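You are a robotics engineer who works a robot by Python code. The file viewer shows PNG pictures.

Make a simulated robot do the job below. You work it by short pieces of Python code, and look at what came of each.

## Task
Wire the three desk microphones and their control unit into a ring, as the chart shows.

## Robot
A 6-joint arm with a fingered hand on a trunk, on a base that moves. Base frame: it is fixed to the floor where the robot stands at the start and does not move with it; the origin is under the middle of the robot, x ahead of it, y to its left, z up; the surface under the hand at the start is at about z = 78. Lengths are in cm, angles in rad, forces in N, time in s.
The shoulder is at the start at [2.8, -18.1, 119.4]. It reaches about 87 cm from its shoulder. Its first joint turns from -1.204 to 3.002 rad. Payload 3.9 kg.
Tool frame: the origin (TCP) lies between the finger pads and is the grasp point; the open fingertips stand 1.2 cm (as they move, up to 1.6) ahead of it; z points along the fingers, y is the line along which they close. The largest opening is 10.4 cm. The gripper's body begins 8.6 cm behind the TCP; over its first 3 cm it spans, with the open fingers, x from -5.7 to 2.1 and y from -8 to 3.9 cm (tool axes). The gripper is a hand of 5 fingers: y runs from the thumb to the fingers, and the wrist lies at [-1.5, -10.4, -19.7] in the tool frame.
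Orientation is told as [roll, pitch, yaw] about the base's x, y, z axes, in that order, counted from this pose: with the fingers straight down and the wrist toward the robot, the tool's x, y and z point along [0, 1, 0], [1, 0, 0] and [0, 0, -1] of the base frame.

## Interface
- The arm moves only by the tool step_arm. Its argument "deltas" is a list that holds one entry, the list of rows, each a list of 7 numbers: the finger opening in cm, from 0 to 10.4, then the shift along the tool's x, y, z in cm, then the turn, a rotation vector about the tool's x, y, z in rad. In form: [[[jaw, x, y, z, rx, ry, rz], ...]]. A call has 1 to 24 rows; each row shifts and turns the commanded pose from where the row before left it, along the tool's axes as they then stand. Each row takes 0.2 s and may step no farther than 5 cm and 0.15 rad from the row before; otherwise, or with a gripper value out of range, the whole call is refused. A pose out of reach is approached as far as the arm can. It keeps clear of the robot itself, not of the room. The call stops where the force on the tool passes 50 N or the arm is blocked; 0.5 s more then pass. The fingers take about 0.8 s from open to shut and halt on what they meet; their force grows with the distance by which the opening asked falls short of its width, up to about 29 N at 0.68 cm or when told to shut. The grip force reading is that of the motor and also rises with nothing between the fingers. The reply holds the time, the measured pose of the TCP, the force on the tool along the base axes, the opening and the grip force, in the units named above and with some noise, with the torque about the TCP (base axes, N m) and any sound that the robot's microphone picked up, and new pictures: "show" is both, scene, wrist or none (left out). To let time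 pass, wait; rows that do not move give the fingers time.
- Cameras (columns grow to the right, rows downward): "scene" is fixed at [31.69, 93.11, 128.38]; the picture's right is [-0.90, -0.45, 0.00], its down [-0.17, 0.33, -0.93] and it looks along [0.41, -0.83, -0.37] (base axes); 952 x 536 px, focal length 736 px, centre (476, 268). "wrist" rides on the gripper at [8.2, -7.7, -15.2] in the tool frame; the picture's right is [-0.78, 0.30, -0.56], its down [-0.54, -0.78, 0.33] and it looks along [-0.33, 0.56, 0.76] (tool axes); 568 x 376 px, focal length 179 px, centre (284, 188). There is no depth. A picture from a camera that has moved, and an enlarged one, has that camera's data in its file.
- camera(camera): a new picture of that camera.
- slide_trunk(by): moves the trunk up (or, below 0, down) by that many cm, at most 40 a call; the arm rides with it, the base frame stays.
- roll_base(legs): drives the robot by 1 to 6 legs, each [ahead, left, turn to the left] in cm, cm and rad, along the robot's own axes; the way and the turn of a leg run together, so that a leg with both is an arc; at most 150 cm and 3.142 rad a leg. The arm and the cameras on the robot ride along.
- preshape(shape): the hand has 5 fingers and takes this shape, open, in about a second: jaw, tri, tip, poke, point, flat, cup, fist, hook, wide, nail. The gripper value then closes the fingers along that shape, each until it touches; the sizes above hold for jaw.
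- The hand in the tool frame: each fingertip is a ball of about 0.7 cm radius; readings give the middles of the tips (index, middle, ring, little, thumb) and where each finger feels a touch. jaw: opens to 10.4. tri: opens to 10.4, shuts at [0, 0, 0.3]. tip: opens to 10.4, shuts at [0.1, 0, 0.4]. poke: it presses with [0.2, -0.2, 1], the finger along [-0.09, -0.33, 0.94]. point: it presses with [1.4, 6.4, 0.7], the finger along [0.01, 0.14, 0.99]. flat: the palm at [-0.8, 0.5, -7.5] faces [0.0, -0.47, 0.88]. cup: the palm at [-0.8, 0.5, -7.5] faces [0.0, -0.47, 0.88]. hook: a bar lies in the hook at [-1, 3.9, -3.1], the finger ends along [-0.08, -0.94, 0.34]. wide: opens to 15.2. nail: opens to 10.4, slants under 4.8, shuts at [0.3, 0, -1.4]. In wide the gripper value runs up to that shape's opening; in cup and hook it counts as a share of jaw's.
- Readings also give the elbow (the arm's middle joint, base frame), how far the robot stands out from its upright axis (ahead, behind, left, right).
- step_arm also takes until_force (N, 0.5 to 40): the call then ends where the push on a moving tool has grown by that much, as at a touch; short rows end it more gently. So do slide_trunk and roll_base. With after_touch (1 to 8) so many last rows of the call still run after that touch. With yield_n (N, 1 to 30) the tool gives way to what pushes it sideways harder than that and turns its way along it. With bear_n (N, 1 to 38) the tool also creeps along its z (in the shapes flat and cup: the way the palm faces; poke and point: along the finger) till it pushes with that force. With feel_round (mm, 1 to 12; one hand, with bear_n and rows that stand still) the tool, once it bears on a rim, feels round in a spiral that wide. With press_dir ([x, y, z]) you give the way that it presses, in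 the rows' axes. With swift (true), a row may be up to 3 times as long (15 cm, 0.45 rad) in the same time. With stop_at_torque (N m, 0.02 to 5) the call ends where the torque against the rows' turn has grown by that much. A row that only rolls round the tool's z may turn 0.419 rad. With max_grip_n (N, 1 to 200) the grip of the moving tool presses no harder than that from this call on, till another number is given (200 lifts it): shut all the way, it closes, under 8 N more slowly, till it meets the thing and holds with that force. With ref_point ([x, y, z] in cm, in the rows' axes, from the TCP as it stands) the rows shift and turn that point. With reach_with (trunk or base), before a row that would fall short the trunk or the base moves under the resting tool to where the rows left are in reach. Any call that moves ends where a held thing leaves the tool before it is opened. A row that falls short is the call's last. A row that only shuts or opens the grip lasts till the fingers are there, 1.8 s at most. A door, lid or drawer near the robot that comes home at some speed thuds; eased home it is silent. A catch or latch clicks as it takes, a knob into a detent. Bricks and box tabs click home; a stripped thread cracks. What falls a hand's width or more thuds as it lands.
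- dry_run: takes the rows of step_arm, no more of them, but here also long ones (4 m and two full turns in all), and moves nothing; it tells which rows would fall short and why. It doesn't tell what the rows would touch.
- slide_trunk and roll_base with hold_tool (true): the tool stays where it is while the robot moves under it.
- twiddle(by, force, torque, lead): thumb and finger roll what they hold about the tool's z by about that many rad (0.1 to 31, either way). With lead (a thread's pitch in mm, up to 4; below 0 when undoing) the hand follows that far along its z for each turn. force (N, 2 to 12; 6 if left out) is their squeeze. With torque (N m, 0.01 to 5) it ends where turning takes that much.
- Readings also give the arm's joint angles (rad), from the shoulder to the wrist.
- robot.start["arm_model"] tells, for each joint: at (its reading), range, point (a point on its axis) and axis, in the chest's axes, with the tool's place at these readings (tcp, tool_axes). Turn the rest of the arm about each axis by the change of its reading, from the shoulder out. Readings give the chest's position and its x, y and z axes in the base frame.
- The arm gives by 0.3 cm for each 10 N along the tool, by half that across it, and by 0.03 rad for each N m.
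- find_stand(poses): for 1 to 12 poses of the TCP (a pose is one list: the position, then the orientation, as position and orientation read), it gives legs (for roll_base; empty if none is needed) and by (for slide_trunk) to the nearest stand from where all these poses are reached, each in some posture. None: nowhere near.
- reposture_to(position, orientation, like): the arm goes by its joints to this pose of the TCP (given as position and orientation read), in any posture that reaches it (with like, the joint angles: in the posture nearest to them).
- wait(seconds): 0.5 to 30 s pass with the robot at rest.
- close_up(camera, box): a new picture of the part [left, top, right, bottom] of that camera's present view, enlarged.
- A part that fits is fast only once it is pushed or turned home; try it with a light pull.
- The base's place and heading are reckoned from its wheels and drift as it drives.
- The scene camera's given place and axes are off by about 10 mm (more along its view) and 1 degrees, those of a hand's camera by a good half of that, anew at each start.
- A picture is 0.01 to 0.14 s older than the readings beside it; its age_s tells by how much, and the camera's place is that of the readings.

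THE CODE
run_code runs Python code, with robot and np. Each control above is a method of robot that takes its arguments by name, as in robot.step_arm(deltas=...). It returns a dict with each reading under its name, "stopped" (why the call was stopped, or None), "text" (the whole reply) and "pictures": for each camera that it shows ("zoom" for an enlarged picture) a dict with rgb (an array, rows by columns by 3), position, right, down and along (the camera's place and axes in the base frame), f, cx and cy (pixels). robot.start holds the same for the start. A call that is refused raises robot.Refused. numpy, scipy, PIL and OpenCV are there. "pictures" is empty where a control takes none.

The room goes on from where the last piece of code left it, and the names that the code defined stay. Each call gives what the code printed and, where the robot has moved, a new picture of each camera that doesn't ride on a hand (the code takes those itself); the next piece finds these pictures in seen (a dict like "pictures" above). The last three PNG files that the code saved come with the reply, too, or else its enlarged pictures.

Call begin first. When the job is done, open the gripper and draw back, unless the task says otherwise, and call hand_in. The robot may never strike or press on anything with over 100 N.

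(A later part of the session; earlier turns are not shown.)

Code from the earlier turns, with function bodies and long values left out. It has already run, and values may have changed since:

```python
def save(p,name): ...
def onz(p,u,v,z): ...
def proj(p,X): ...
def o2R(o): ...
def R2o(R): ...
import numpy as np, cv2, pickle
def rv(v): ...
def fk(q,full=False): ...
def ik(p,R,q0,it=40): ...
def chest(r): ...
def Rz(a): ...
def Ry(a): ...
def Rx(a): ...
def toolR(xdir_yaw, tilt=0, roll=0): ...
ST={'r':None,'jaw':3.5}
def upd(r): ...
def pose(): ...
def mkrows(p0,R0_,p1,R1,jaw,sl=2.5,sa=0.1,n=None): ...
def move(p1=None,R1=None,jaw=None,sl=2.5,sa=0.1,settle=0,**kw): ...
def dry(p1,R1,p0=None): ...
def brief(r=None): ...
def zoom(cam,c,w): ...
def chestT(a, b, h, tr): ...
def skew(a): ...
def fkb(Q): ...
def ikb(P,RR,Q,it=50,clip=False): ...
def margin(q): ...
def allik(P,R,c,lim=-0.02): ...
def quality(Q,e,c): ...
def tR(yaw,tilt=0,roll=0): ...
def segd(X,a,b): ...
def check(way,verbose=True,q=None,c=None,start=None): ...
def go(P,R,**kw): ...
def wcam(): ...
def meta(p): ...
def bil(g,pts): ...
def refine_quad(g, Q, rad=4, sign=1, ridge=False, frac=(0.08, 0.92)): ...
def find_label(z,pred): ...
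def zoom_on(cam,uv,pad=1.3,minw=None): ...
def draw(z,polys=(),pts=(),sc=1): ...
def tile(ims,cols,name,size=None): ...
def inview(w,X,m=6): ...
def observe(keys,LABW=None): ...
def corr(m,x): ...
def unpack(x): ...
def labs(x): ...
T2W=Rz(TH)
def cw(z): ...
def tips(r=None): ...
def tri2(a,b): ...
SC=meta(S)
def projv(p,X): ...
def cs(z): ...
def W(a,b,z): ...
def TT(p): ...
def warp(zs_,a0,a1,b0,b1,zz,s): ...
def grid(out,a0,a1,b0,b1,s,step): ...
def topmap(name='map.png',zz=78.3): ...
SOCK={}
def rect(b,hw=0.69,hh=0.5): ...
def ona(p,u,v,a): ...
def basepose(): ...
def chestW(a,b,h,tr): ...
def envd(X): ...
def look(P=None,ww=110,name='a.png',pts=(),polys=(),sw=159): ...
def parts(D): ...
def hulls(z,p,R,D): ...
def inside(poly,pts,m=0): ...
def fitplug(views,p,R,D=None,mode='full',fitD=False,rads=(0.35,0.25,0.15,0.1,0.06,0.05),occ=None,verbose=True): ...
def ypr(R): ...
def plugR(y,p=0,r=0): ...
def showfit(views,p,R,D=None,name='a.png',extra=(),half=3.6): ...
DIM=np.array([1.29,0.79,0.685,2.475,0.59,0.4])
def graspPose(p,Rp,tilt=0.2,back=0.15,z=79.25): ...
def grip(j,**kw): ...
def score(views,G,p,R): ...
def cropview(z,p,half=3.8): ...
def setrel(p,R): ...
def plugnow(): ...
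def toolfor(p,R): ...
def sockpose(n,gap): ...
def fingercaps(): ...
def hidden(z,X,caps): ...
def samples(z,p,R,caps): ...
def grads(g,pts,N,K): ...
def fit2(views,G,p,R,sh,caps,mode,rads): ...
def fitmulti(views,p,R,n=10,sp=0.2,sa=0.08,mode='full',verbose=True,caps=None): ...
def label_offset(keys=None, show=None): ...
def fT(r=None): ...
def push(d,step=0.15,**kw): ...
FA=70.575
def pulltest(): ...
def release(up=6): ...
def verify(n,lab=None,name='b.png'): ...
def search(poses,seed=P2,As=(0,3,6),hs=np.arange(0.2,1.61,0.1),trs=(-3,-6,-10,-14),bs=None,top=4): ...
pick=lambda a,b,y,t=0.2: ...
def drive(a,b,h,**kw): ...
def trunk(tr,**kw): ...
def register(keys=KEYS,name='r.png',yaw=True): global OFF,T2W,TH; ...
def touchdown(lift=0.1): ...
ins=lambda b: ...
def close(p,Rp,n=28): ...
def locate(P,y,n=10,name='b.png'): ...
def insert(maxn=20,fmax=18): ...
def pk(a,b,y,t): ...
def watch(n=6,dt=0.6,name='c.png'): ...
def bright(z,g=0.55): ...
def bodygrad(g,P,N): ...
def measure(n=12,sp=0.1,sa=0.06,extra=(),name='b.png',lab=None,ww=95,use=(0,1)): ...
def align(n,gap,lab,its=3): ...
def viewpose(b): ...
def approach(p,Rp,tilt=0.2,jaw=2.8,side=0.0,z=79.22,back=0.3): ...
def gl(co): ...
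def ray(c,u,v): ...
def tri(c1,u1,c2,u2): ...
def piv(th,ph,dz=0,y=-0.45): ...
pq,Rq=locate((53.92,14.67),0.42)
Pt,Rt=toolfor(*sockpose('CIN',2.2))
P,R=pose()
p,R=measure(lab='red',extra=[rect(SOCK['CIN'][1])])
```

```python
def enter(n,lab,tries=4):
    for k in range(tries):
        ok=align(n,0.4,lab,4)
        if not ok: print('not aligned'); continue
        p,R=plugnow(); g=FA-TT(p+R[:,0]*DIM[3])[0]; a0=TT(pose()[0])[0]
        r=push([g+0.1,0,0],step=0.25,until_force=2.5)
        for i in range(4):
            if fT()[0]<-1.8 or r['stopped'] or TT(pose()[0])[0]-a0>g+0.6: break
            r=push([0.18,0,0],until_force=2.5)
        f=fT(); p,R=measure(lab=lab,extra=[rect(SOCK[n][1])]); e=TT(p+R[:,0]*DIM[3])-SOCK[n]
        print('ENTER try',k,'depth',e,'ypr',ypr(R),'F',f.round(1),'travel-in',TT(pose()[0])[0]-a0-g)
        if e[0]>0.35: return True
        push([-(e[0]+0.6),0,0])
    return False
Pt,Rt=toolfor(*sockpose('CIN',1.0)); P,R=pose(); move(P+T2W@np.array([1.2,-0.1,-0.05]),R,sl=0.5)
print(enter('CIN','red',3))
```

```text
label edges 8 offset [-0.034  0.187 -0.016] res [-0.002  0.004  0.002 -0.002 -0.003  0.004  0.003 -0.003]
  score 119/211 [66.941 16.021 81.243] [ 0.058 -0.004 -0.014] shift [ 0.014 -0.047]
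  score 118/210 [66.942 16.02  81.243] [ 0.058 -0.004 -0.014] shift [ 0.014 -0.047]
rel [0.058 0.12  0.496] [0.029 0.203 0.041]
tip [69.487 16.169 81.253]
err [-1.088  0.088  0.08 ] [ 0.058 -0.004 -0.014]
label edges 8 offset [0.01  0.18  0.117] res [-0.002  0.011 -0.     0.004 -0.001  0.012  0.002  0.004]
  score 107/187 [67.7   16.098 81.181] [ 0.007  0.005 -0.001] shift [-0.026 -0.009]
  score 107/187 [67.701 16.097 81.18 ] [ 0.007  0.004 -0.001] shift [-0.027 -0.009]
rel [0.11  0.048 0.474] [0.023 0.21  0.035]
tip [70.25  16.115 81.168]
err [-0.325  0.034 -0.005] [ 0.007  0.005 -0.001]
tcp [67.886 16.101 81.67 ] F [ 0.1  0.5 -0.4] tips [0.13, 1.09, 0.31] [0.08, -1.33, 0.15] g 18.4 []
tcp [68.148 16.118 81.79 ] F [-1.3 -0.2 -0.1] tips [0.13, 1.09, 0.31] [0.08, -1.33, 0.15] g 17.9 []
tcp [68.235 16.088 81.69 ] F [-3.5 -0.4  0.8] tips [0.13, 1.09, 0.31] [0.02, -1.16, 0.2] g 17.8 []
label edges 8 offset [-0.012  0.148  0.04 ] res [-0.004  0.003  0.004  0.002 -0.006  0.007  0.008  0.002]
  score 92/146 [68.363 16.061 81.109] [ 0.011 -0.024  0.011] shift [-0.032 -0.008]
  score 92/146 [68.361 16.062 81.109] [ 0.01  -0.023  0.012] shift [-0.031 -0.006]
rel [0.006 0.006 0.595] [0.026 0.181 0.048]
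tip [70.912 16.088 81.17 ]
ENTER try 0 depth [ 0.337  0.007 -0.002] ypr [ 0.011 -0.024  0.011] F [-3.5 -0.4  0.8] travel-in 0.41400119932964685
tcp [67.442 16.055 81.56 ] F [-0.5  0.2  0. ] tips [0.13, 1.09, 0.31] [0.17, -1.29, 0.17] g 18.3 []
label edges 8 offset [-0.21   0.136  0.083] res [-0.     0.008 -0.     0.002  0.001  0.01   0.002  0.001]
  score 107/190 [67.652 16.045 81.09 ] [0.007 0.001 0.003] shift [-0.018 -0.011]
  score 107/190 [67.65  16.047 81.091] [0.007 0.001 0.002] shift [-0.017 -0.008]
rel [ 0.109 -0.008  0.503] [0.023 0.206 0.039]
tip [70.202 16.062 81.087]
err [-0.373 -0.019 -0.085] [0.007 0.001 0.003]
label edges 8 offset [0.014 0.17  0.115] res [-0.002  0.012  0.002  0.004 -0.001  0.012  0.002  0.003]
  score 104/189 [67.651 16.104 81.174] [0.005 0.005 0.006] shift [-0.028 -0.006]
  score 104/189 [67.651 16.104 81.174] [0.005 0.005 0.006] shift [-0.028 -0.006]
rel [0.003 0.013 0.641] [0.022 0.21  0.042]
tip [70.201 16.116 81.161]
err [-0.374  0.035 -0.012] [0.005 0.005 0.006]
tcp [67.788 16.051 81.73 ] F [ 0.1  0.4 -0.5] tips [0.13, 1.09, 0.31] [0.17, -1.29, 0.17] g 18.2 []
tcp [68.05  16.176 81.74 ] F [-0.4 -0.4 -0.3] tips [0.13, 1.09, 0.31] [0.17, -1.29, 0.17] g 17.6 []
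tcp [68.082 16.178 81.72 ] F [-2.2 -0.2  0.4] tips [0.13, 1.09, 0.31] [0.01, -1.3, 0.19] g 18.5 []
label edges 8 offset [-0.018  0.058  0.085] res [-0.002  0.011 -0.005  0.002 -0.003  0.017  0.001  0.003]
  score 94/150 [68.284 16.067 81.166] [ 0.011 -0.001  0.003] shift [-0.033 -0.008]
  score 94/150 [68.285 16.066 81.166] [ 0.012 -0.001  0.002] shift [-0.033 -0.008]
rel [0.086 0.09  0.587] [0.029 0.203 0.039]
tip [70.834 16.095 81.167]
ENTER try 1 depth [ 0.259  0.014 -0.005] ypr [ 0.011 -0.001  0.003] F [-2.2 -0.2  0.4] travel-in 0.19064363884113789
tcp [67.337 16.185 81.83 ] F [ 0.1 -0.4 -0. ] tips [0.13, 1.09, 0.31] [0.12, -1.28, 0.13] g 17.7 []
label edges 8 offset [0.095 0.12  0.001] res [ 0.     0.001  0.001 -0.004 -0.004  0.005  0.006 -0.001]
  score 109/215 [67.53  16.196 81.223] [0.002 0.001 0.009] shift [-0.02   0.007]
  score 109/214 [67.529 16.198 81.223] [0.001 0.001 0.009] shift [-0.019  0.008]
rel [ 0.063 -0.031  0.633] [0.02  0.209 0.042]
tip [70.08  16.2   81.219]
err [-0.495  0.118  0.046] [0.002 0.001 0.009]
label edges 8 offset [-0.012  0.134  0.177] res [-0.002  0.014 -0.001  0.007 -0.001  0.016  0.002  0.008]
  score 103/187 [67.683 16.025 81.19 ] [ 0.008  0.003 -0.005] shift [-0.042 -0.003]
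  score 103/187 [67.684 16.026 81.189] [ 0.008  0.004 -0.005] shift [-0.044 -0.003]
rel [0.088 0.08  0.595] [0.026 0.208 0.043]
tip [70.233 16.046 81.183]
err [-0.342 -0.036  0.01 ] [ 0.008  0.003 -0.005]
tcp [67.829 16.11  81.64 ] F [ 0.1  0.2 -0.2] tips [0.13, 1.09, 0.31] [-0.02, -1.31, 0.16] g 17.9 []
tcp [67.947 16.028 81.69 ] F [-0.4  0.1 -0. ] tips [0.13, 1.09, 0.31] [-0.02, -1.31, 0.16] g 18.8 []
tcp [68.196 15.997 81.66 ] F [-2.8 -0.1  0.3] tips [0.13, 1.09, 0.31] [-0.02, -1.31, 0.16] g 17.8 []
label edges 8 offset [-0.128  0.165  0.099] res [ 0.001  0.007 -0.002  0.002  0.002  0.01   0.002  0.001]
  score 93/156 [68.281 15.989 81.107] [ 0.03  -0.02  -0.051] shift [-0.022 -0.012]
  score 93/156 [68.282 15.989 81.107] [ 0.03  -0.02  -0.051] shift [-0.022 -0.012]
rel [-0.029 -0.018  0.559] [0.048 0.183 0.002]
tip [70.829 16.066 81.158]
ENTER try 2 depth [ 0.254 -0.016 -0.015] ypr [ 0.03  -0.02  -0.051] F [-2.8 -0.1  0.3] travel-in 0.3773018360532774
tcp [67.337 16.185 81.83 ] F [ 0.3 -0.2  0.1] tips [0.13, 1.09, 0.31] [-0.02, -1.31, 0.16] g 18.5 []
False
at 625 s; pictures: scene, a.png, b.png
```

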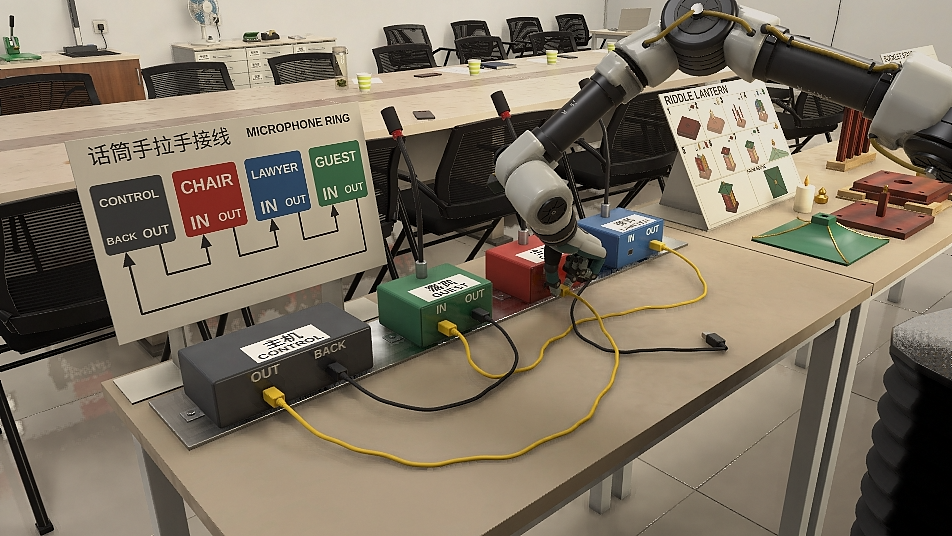

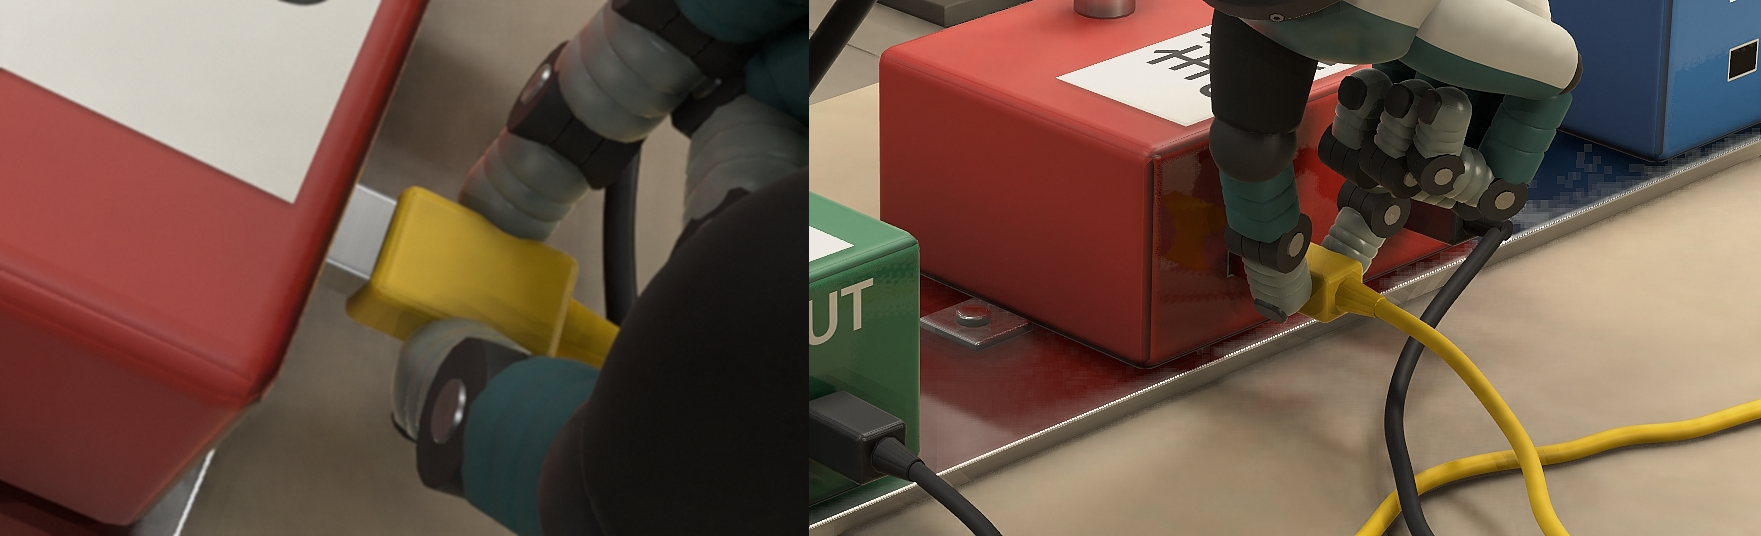

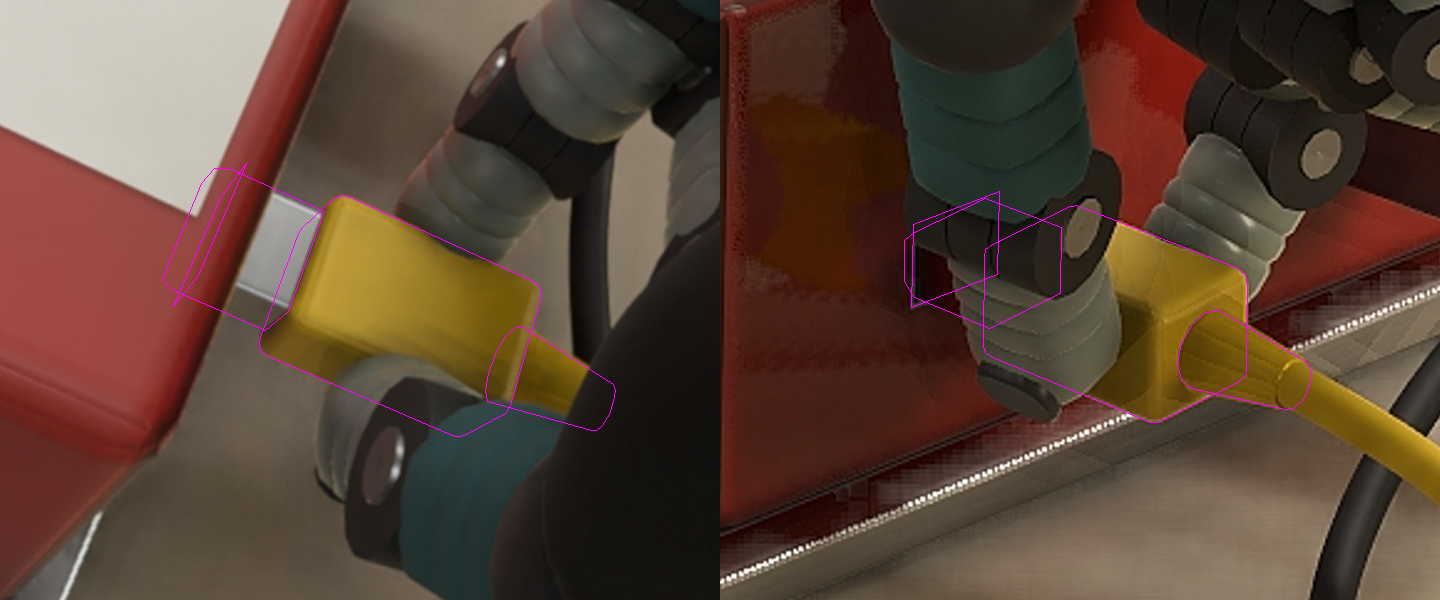

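```python
def pushrot(d,w,about,**kw):
    P,R=pose(); v=R.T@(T2W@np.array(d,float)); ww=R.T@(T2W@np.array(w,float))
    r=upd(robot.step_arm(deltas=[[[ST['jaw'],*map(float,v/2),*map(float,ww/2)]]*2+[[ST['jaw'],0,0,0,0,0,0]]*2],ref_point=[float(x) for x in R.T@(about-P)],**kw))
    return r
import io,contextlib
def qmeasure(n,lab):
    with contextlib.redirect_stdout(io.StringIO()):
        p,R=measure(n=8,lab=lab,extra=[rect(SOCK[n][1])])
    return p,R,TT(p+R[:,0]*DIM[3])-SOCK[n]
def insert3(n,lab,maxn=16,fmax=17,grip_n=26):
    snapped=False
    for i in range(maxn):
        p,R,e=qmeasure(n,lab); y,pi,ro=ypr(R); r=ST['r']; f=fT()
        print(i,'tip',e.round(2),'ypr',np.round([y,pi,ro],3),'F',f.round(1),'tips',r['fingertips'][0],r['fingertips'][4],'g',r['gripper_force'],'SNAP' if snapped else '')
        if snapped and (e[0]>1.15 or f[0]<-12): break
        if abs(y)>0.25 or abs(pi)>0.25: print('cocked'); break
        if f[0]<-fmax: print('force limit'); break
        if f[0]<-6 and e[0]<0.15: print('rim'); break
        w=np.array([0,-np.clip(0.8*pi,-0.04,0.04) if abs(pi)>0.02 else 0,-np.clip(0.9*y,-0.05,0.05) if abs(y)>0.012 else 0])
        fw=0.2 if f[0]>-8 else 0.14
        if abs(y)>0.07 or abs(pi)>0.08: fw=0.0
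        sb=np.sign(f[1])*np.clip((abs(f[1])-1.5)*0.025,0,0.06) if abs(y)<0.025 else 0
        sz=np.sign(f[2])*np.clip((abs(f[2])-1.5)*0.025,0,0.06) if abs(pi)<0.03 else 0
        r=pushrot([fw,sb,sz],w,p+R[:,0]*DIM[3],until_force=8,max_grip_n=grip_n if e[0]>0.2 else 18)
        snapped|='snap' in r['text'] or 'click' in r['text']
    return snapped
ok=align('CIN',0.4,'red',4)
if ok:
    push([0.6,0,0],step=0.25,until_force=2.5)
    print(insert3('CIN','red'))
```

```text
label edges 8 offset [0.022 0.095 0.131] res [ 0.     0.008 -0.001  0.004  0.001  0.011  0.002  0.005]
  score 109/204 [67.568 16.09  81.172] [ 0.028  0.001 -0.055] shift [-0.004  0.008]
  score 108/192 [67.581 16.07  81.161] [ 0.028  0.005 -0.052] shift [-0.019 -0.012]
rel [0.092 0.063 0.694] [ 0.045  0.204 -0.002]
tip [70.117 16.162 81.169]
err [-0.458  0.081 -0.003] [ 0.028  0.001 -0.055]
label edges 8 offset [0.01  0.173 0.114] res [ 0.004 -0.002  0.01  -0.001  0.005  0.003  0.013 -0.001]
  score 107/194 [67.572 15.913 81.207] [-0.024  0.     0.02 ] shift [-0.008 -0.002]
  score 107/192 [67.578 15.901 81.197] [-0.025  0.009  0.019] shift [-0.016 -0.015]
rel [0.057 0.124 0.526] [0.018 0.205 0.023]
tip [70.122 15.852 81.206]
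err [-0.453 -0.229  0.034] [-0.024  0.     0.02 ]
label edges 8 offset [-0.036 -0.03  -0.03 ] res [-0.005  0.009 -0.002 -0.002 -0.007  0.009 -0.001 -0.002]
  score 107/193 [67.702 16.101 81.113] [ 0.002 -0.002  0.009] shift [-0.026 -0.007]
  score 107/192 [67.701 16.1   81.111] [ 0.001 -0.001  0.009] shift [-0.025 -0.008]
rel [0.093 0.076 0.621] [0.025 0.204 0.028]
tip [70.252 16.106 81.118]
err [-0.323  0.024 -0.055] [ 0.002 -0.002  0.009]
tcp [67.992 16.078 81.77 ] F [-1.5 -0.1 -0.1] tips [0.12, 1.36, 0.23] [0.15, -1.27, 0.15] g 18.1 []
0 tip [ 0.24 -0.02 -0.01] ypr [ 0.011 -0.021  0.014] F [-1.5 -0.1 -0.1] tips [0.12, 1.36, 0.23] [0.15, -1.27, 0.15] g 18.1 
1 tip [ 0.33 -0.02 -0.01] ypr [ 0.013 -0.012  0.022] F [-2.9  0.   0.8] tips [0.06, 1.24, 0.3] [0.0, -1.22, 0.21] g 25.9 
2 tip [ 0.57  0.   -0.03] ypr [0.016 0.021 0.021] F [-2.8 -0.   0.7] tips [0.06, 1.24, 0.3] [0.0, -1.22, 0.21] g 26.2 
3 tip [ 0.64 -0.   -0.01] ypr [ 0.005 -0.003  0.02 ] F [-4.5 -0.2  0.2] tips [0.06, 1.24, 0.3] [0.0, -1.22, 0.21] g 26.0 
4 tip [ 0.7   0.   -0.02] ypr [-0.011  0.011  0.018] F [-6.4 -0.5  0.7] tips [0.06, 1.24, 0.3] [0.0, -1.22, 0.21] g 25.9 
5 tip [ 0.79  0.02 -0.  ] ypr [0.029 0.023 0.014] F [-9.1  0.1  0.6] tips [0.06, 1.24, 0.3] [-0.1, -1.22, 0.22] g 26.1 
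6 tip [0.83 0.03 0.01] ypr [ 0.01  -0.004  0.015] F [-10.6  -1.1   1. ] tips [0.06, 1.24, 0.3] [-0.1, -1.22, 0.22] g 26.3 
7 tip [1.11 0.37 0.22] ypr [ 0.087 -0.06   0.041] F [-9.4 -0.4  1. ] tips [0.06, 1.24, 0.3] [0.01, -1.21, 0.2] g 25.5 SNAP
8 tip [1.15 0.41 0.25] ypr [ 0.056 -0.036  0.055] F [-8.1 -1.4 -0.6] tips [0.06, 1.24, 0.3] [0.01, -1.21, 0.2] g 26.1 SNAP
9 tip [1.16 0.47 0.31] ypr [ 0.053 -0.057  0.065] F [-8.8 -2.8 -0.6] tips [0.03, 1.33, 0.34] [-0.07, -1.11, 0.22] g 25.8 SNAP
True
at 639 s; pictures: scene, a.png, b.png
```

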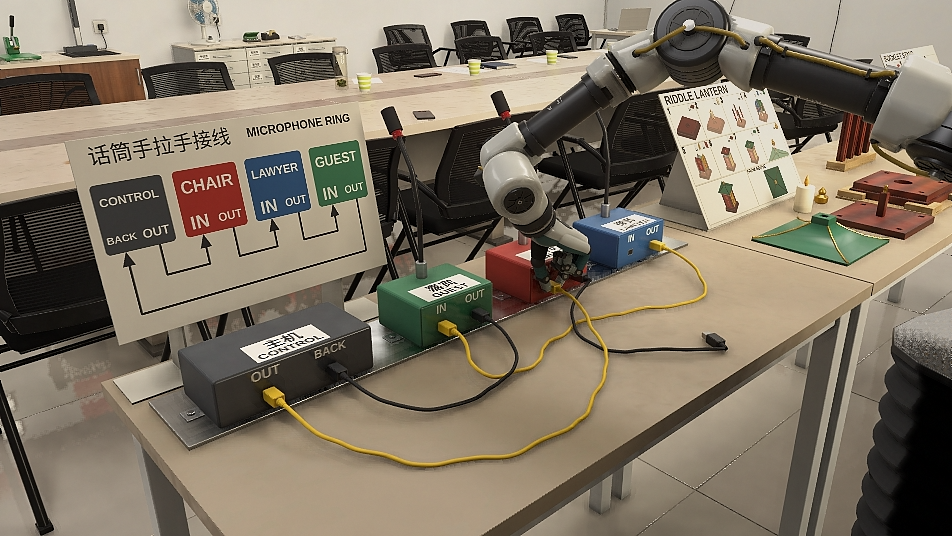

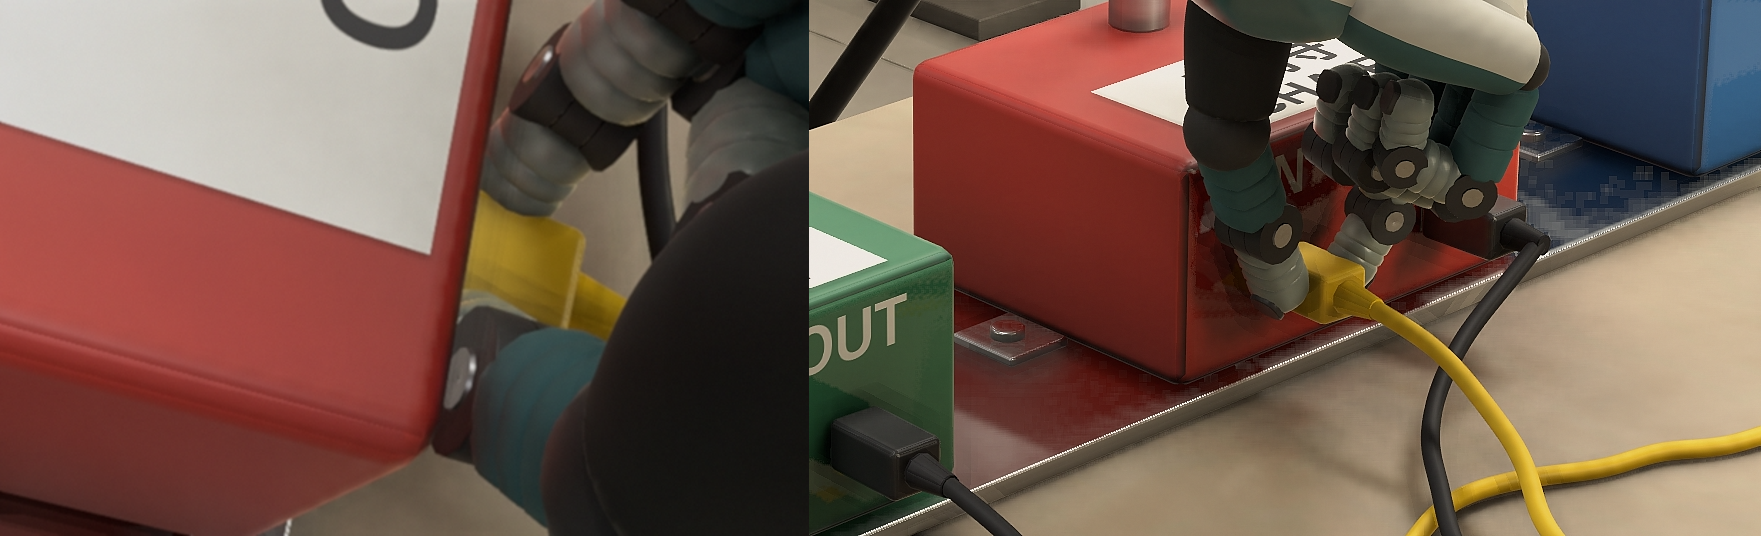

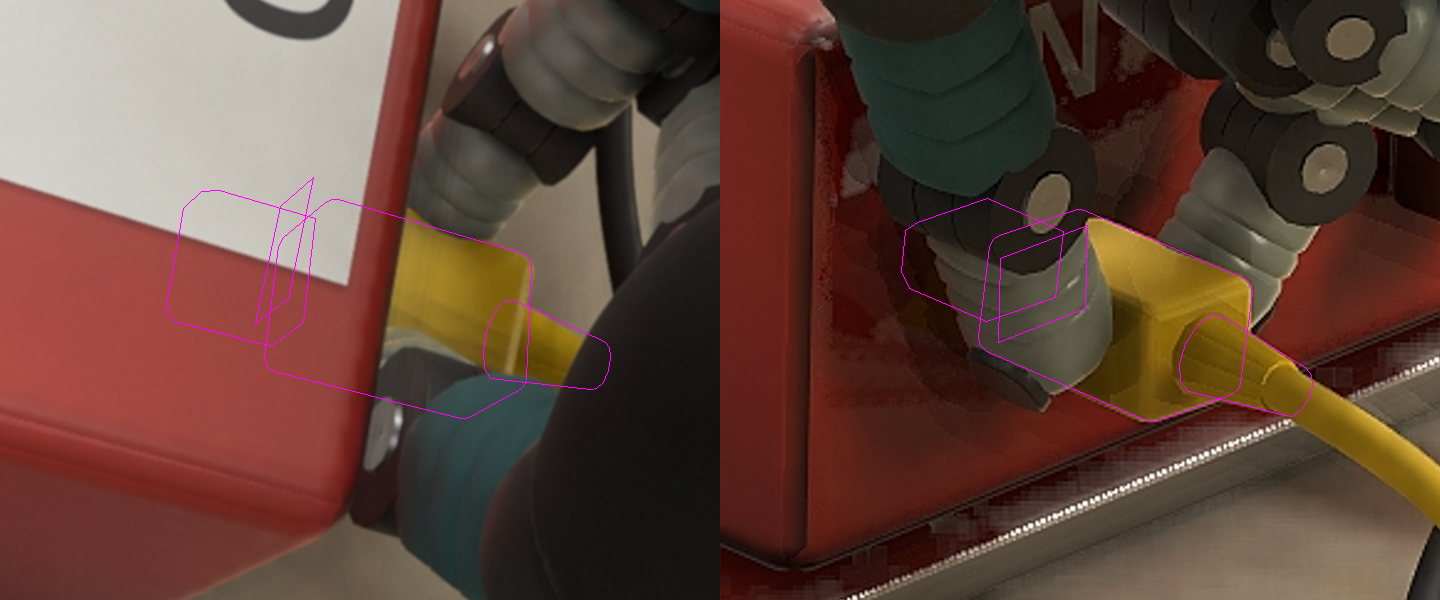

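```python
p,R=sockpose('CIN',-1.185); print(ST['r']['orientation'],R2o(tR(0,0.2)))
r=pushrot([-0.1,0,0],[0,-0.035,0.05],p+R[:,0]*DIM[3],until_force=6); print(fT())
r=pushrot([-0.1,0,0],[0,-0.035,0.04],p+R[:,0]*DIM[3],until_force=6); print(fT(),r['orientation'])
setrel(p,R); pulltest(); release(); viewpose(16); verify('CIN','red'); topmap()
```

```text
[0.152, -0.024, -2.125] [ 0.2    0.    -1.946]
[-7.873 -1.241  0.48 ]
[-6.563  0.618  1.41 ] [0.222, -0.016, -2.034]
rel [-0.081  0.256  0.526] [0.09  0.22  0.036]
tcp [69.139 16.358 81.7  ] F [-2.7 -0.1  0.9] tips [0.1, 1.24, 0.27] [0.24, -1.11, 0.19] g 26.0 []
tcp [68.931 16.34  81.78 ] F [1.4 0.6 0.4] tips [0.1, 1.24, 0.27] [0.24, -1.11, 0.19] g 25.4 []
tcp [68.881 16.331 81.77 ] F [4.8 0.7 0.1] tips [0.1, 1.24, 0.27] [0.24, -1.11, 0.19] g 26.0 []
tcp [68.996 16.312 81.79 ] F [-1.3  0.1 -0.1] tips [0.1, 1.24, 0.27] [0.13, -1.14, 0.17] g 25.8 []
label edges 8 offset [-0.088  0.043  0.091] res [0.001 0.006 0.007 0.001 0.001 0.007 0.008 0.002]
  score 173/247 [69.256 16.169 81.133] [-0.065 -0.009  0.032] shift [-0.014 -0.014]
  score 173/247 [69.257 16.169 81.132] [-0.065 -0.009  0.033] shift [-0.014 -0.015]
gap 0.031695076531661925
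at 649 s; pictures: scene, a.png, b.png, map.png
```

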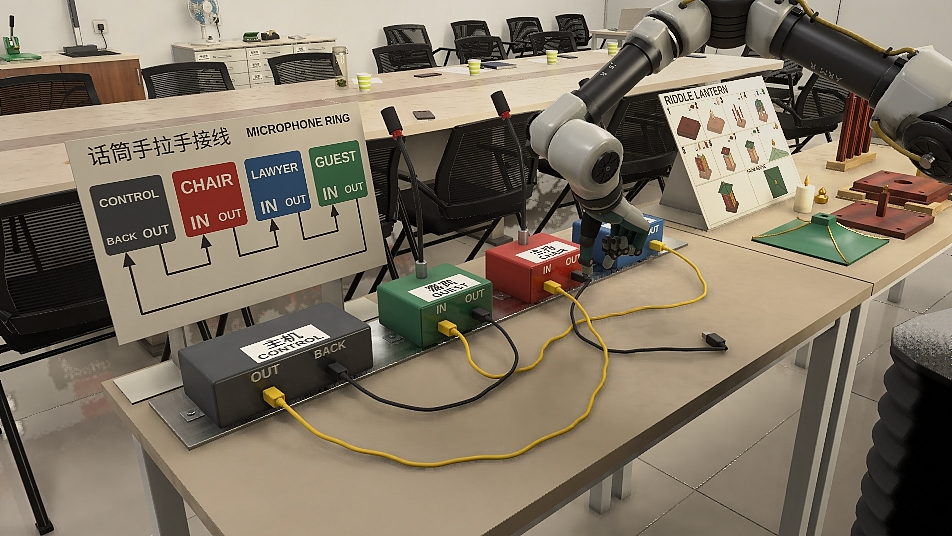

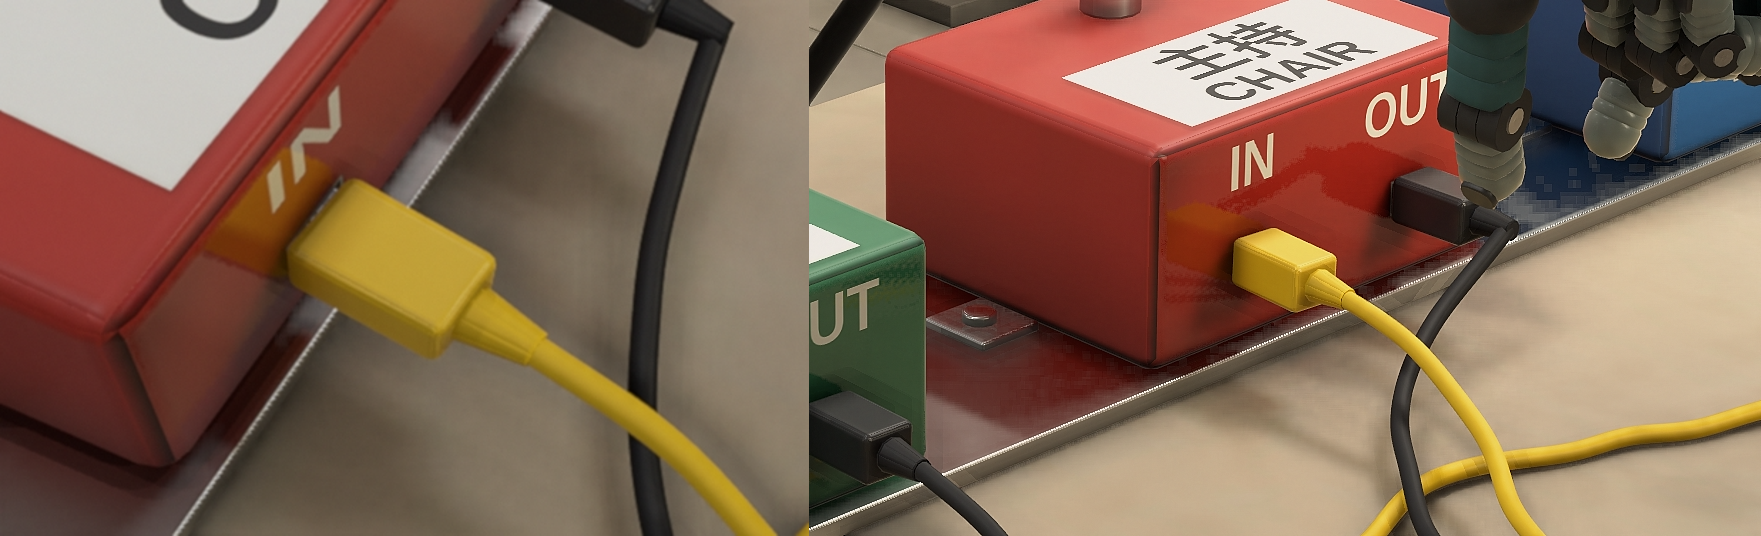

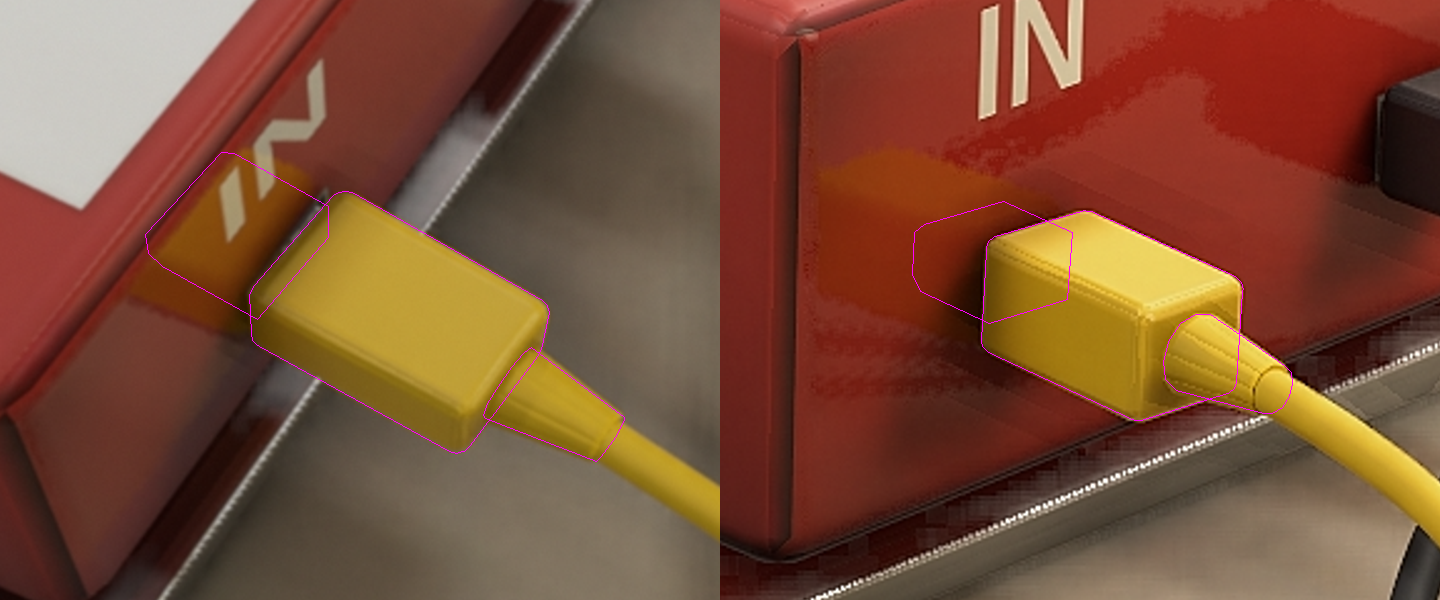

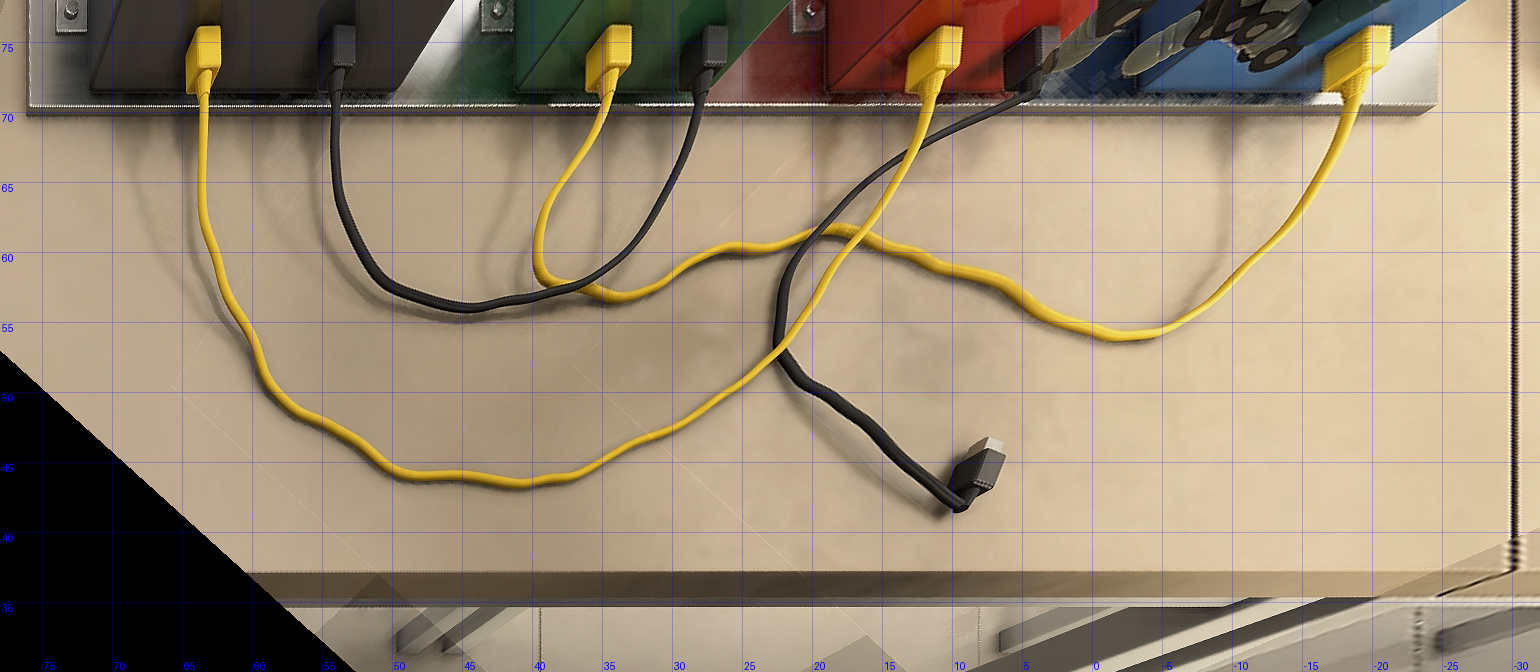

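```python
ST['col']='k'
p=W(44.2,8.8,78.67); zs=bright(cs(zoom('scene',proj(cs(SC),p),159)))
ps,Rs=fitmulti([zs],p,plugR(-0.15),14,0.3,0.12,mode='flat',caps=[]); showfit([zs],ps,Rs,name='b.png')
t_=TT(ps); y_=ypr(Rs)[0]; print(t_,y_)
search(ins(-5.9)+pk(t_[0]-0.3,t_[1],y_,0.2),As=(-6,-3,0,2,4),hs=np.arange(0.5,1.7,0.1),trs=(-3,-6,-10),bs=np.arange(-30,20,2),top=8)
print(); search(pk(t_[0]-0.3,t_[1],y_,0.2),As=(-6,-3,0,2,4),hs=np.arange(0.5,1.7,0.1),trs=(-3,-6,-10),bs=np.arange(-30,20,2),top=4)
```

```text
score 86/158 [43.579  9.078 78.67 ] [-0.391  0.     0.   ] shift [0. 0.]
  score 12/163 [44.376  8.814 78.67 ] [-0.267  0.     0.   ] shift [0. 0.]
[43.579  9.078 78.67 ] -0.3909417201895225
[ -6.  -28.    1.5 -10. ] 0.16 [-0.7  1.9  0.8 -1.3  1.5 -0.7] | [-0.9  2.4  1.2 -0.6  1.5  0.1]
[-6.  16.   0.8 -6. ] 0.14 [-0.8  2.1  1.  -1.4  1.1 -0.9] | [-0.8  2.4  1.9 -1.2  1.1  0.2]
[ -6.  -20.    1.4  -6. ] 0.13 [-0.8  1.9  0.9 -1.3  1.4 -0.6] | [-1.   2.4  1.3 -0.7  1.3  0.1]
[-6.  12.   0.9 -3. ] 0.12 [-1.   2.   1.  -1.4  1.1 -0.8] | [-1.   2.4  1.8 -1.2  1.   0.2]
[-6.  18.   0.8 -3. ] 0.11 [-1.   2.1  0.9 -1.3  1.  -0.9] | [-1.   2.4  1.8 -1.3  1.   0.2]
[ -6.  -30.    1.5 -10. ] 0.11 [-0.9  2.   0.7 -1.1  1.5 -0.7] | [-1.   2.5  1.1 -0.6  1.5  0.1]
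[-6.  6.  1. -3.] 0.09 [-0.9  2.   1.  -1.4  1.1 -0.7] | [-1.   2.5  1.7 -1.   1.   0.2]
[ -6.  -12.    1.3  -3. ] 0.09 [-0.9  1.9  0.9 -1.3  1.2 -0.6] | [-1.1  2.4  1.5 -0.7  1.2  0.2]

[-6. 12.  1. -6.] 0.43 [-0.5  2.   1.7 -1.5  1.5 -0.1] | [-0.7  2.1  1.9 -1.4  1.3  0.3]
[-3. 12.  1. -6.] 0.42 [-0.4  1.9  1.8 -1.6  1.6  0. ] | [-0.7  2.1  2.  -1.4  1.3  0.4]
[-6.   6.   1.1 -6. ] 0.42 [-0.5  2.   1.6 -1.5  1.5 -0. ] | [-0.7  2.1  1.8 -1.3  1.3  0.4]
[-6.  -4.   1.3 -6. ] 0.42 [-0.5  1.9  1.5 -1.4  1.6  0. ] | [-0.7  2.1  1.7 -1.2  1.3  0.4]
at 649 s; pictures: b.png
```

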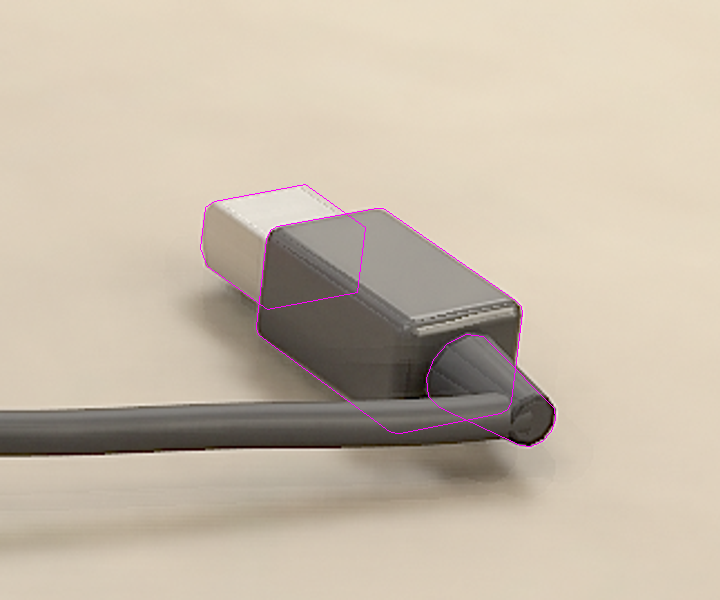

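```python
Pg,Rg=graspPose(ps,Rs,0.2,0.3,79.22)
print(check([(W(52,14,87),tR(-0.3,0.2)),(Pg+[0,0,5],Rg),(Pg,Rg),(Pg+[0,0,5],Rg),(W(55,8,85),tR(-0.2,0.2))]))
search(ins(-5.9)+[([55,2,85],toolR(-0.2,0.2))],As=(0,2,4),hs=np.arange(0.7,1.7,0.1),trs=(-7.5,),bs=np.arange(-30,20,2),top=8)
print();search(pk(t_[0]-0.3,t_[1],y_,0.2),As=(-3,0,2),hs=np.arange(0.8,1.5,0.1),trs=(-7.5,),bs=np.arange(-10,16,2),top=6)
```

```text
quality -1.00 margin 0.08 {'table': 3.9, 'units': 13.8, 'mic': 15.5} [-0.16  1.67  1.89 -1.61  1.92  0.26]
False
[  0.  -30.    1.5  -7.5] 0.34 [-0.7  2.   1.  -1.3  1.5 -0.5] | [-0.7  2.2  1.2 -1.   1.5 -0. ]
[  0.  -24.    1.4  -7.5] 0.33 [-0.6  1.9  1.1 -1.4  1.5 -0.4] | [-0.7  2.2  1.4 -1.   1.5  0. ]
[  2.  -30.    1.5  -7.5] 0.32 [-0.7  1.9  1.1 -1.3  1.5 -0.4] | [-0.7  2.2  1.3 -0.9  1.5  0. ]
[ 0.  16.   0.7 -7.5] 0.31 [-0.7  2.1  1.3 -1.6  1.2 -0.7] | [-0.5  2.2  1.9 -1.5  1.4 -0.1]
[  2.  -24.    1.4  -7.5] 0.31 [-0.6  1.9  1.2 -1.5  1.5 -0.3] | [-0.7  2.3  1.5 -1.   1.5  0.1]
[  4.  -30.    1.5  -7.5] 0.3 [-0.6  1.9  1.2 -1.4  1.5 -0.3] | [-0.7  2.3  1.4 -0.9  1.5  0.1]
[  4.  -24.    1.4  -7.5] 0.29 [-0.5  1.9  1.3 -1.5  1.5 -0.3] | [-0.7  2.3  1.5 -1.   1.5  0.1]
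[  0.  -18.    1.3  -7.5] 0.29 [-0.6  1.9  1.2 -1.5  1.5 -0.4] | [-0.6  2.2  1.5 -1.1  1.5  0.1]

[-3.   0.   1.2 -7.5] 0.4 [-0.4  2.   1.7 -1.4  1.6  0.1] | [-0.7  2.2  1.9 -1.2  1.3  0.5]
[-3.  -6.   1.3 -7.5] 0.39 [-0.5  2.   1.6 -1.3  1.6  0.1] | [-0.7  2.2  1.8 -1.1  1.3  0.4]
[-3.  10.   1.  -7.5] 0.37 [-0.4  2.   1.8 -1.5  1.5  0. ] | [-0.7  2.2  2.  -1.3  1.3  0.4]
[-3.   6.   1.1 -7.5] 0.37 [-0.4  1.9  1.8 -1.5  1.6  0.1] | [-0.6  2.1  2.  -1.3  1.3  0.5]
[ 0.   6.   1.1 -7.5] 0.36 [-0.4  1.9  1.9 -1.5  1.6  0.2] | [-0.7  2.2  2.  -1.3  1.2  0.6]
[  2.  -10.    1.4  -7.5] 0.36 [-0.4  1.9  1.7 -1.3  1.6  0.3] | [-0.7  2.2  1.9 -1.   1.2  0.6]
at 649 s; pictures: none, as the robot has not moved
```

```python
search(ins(-5.9)+[([58,-2,85],toolR(-0.2,0.2))],As=(0,2),hs=np.arange(0.7,1.2,0.05),trs=(-7.5,),bs=np.arange(-6,14,2),top=8)
print();search(pk(t_[0]-0.3,t_[1],y_,0.2)+[([60,10,87],toolR(-0.1,0.2))],As=(-2,0),hs=np.arange(0.9,1.2,0.05),trs=(-7.5,),bs=np.arange(2,14,2),top=6)
```

```text
[ 0.   12.    0.75 -7.5 ] 0.43 [-0.7  2.1  1.4 -1.6  1.2 -0.6] | [-0.4  2.1  1.8 -1.6  1.5 -0.2]
[ 0.    0.    0.95 -7.5 ] 0.43 [-0.6  2.1  1.4 -1.5  1.3 -0.5] | [-0.5  2.1  1.7 -1.4  1.5 -0. ]
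[ 0.    6.    0.85 -7.5 ] 0.42 [-0.6  2.1  1.4 -1.5  1.3 -0.5] | [-0.5  2.1  1.8 -1.5  1.5 -0.1]
[ 2.   8.   0.8 -7.5] 0.41 [-0.6  2.1  1.5 -1.6  1.3 -0.5] | [-0.4  2.1  1.8 -1.5  1.5 -0.1]
[ 0.   -6.    1.05 -7.5 ] 0.41 [-0.6  2.1  1.4 -1.5  1.3 -0.4] | [-0.5  2.2  1.7 -1.3  1.5 -0. ]
[ 2.   -6.    1.05 -7.5 ] 0.4 [-0.6  2.   1.4 -1.5  1.4 -0.4] | [-0.5  2.2  1.8 -1.3  1.5  0. ]
[ 0.   8.   0.8 -7.5] 0.4 [-0.7  2.2  1.4 -1.5  1.2 -0.6] | [-0.5  2.2  1.8 -1.5  1.4 -0.1]
[ 2.   2.   0.9 -7.5] 0.39 [-0.6  2.1  1.5 -1.6  1.3 -0.4] | [-0.5  2.2  1.8 -1.4  1.4 -0. ]

[-2.    8.    1.05 -7.5 ] 0.39 [-0.4  2.   1.8 -1.5  1.6  0.1] | [-0.4  2.   1.6 -1.5  1.6 -0.2]
[-2.   6.   1.1 -7.5] 0.36 [-0.4  1.9  1.8 -1.5  1.6  0.1] | [-0.3  2.   1.6 -1.5  1.6 -0.2]
[-2.  10.   1.  -7.5] 0.35 [-0.4  2.   1.8 -1.5  1.5  0.1] | [-0.4  2.1  1.6 -1.5  1.5 -0.2]
[-2.    2.    1.15 -7.5 ] 0.34 [-0.5  2.   1.8 -1.4  1.6  0.1] | [-0.4  2.1  1.6 -1.4  1.6 -0.2]
[ 0.    8.    1.05 -7.5 ] 0.34 [-0.4  2.   1.9 -1.5  1.6  0.2] | [-0.3  2.   1.7 -1.5  1.6 -0.1]
[ 0.   6.   1.1 -7.5] 0.33 [-0.4  1.9  1.9 -1.5  1.6  0.2] | [-0.3  2.   1.7 -1.5  1.7 -0.1]
at 649 s; pictures: none, as the robot has not moved
```

```python
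go(W(58,15,90),tR(-0.15,0.2))
drive(-1,8,1.05); P,R=pose()
go(W(60,12,87.5),tR(-0.1,0.2),settle=3); register(['red','blue'])
go(W(50,11,86),tR(-0.35,0.2)); go(W(41.8,10.3,84),tR(-0.45,0.2),settle=3)
p=W(43.58,9.08,78.67); zw,zs=look(p,ww=95); zw,zs=bright(zw,0.8),bright(zs)
ps,Rs=fitmulti([zs],p,plugR(-0.39),8,0.15,0.05,mode='flat',caps=[]); pw,Rw=fitmulti([zw],ps,Rs,10,0.15,0.03,mode='flat'); showfit([zw,zs],pw,Rw,name='b.png')
```

```text
base [-1.26  8.09  1.05 -7.4 ] tcp [56.362 10.433 89.91 ]
register ['red', 'blue'] shift [-0.049  0.054 -0.047] yaw 0.0007 rms 0.013
  score 85/158 [43.575  9.083 78.67 ] [-0.391  0.     0.   ] shift [0. 0.]
  score 85/158 [43.575  9.083 78.67 ] [-0.391  0.     0.   ] shift [0. 0.]
  score 88/186 [43.74  9.16 78.67] [-0.378  0.     0.   ] shift [0. 0.]
  score 88/186 [43.74  9.16 78.67] [-0.378  0.     0.   ] shift [0. 0.]
at 656 s; pictures: scene, r.png, a.png, b.png
```

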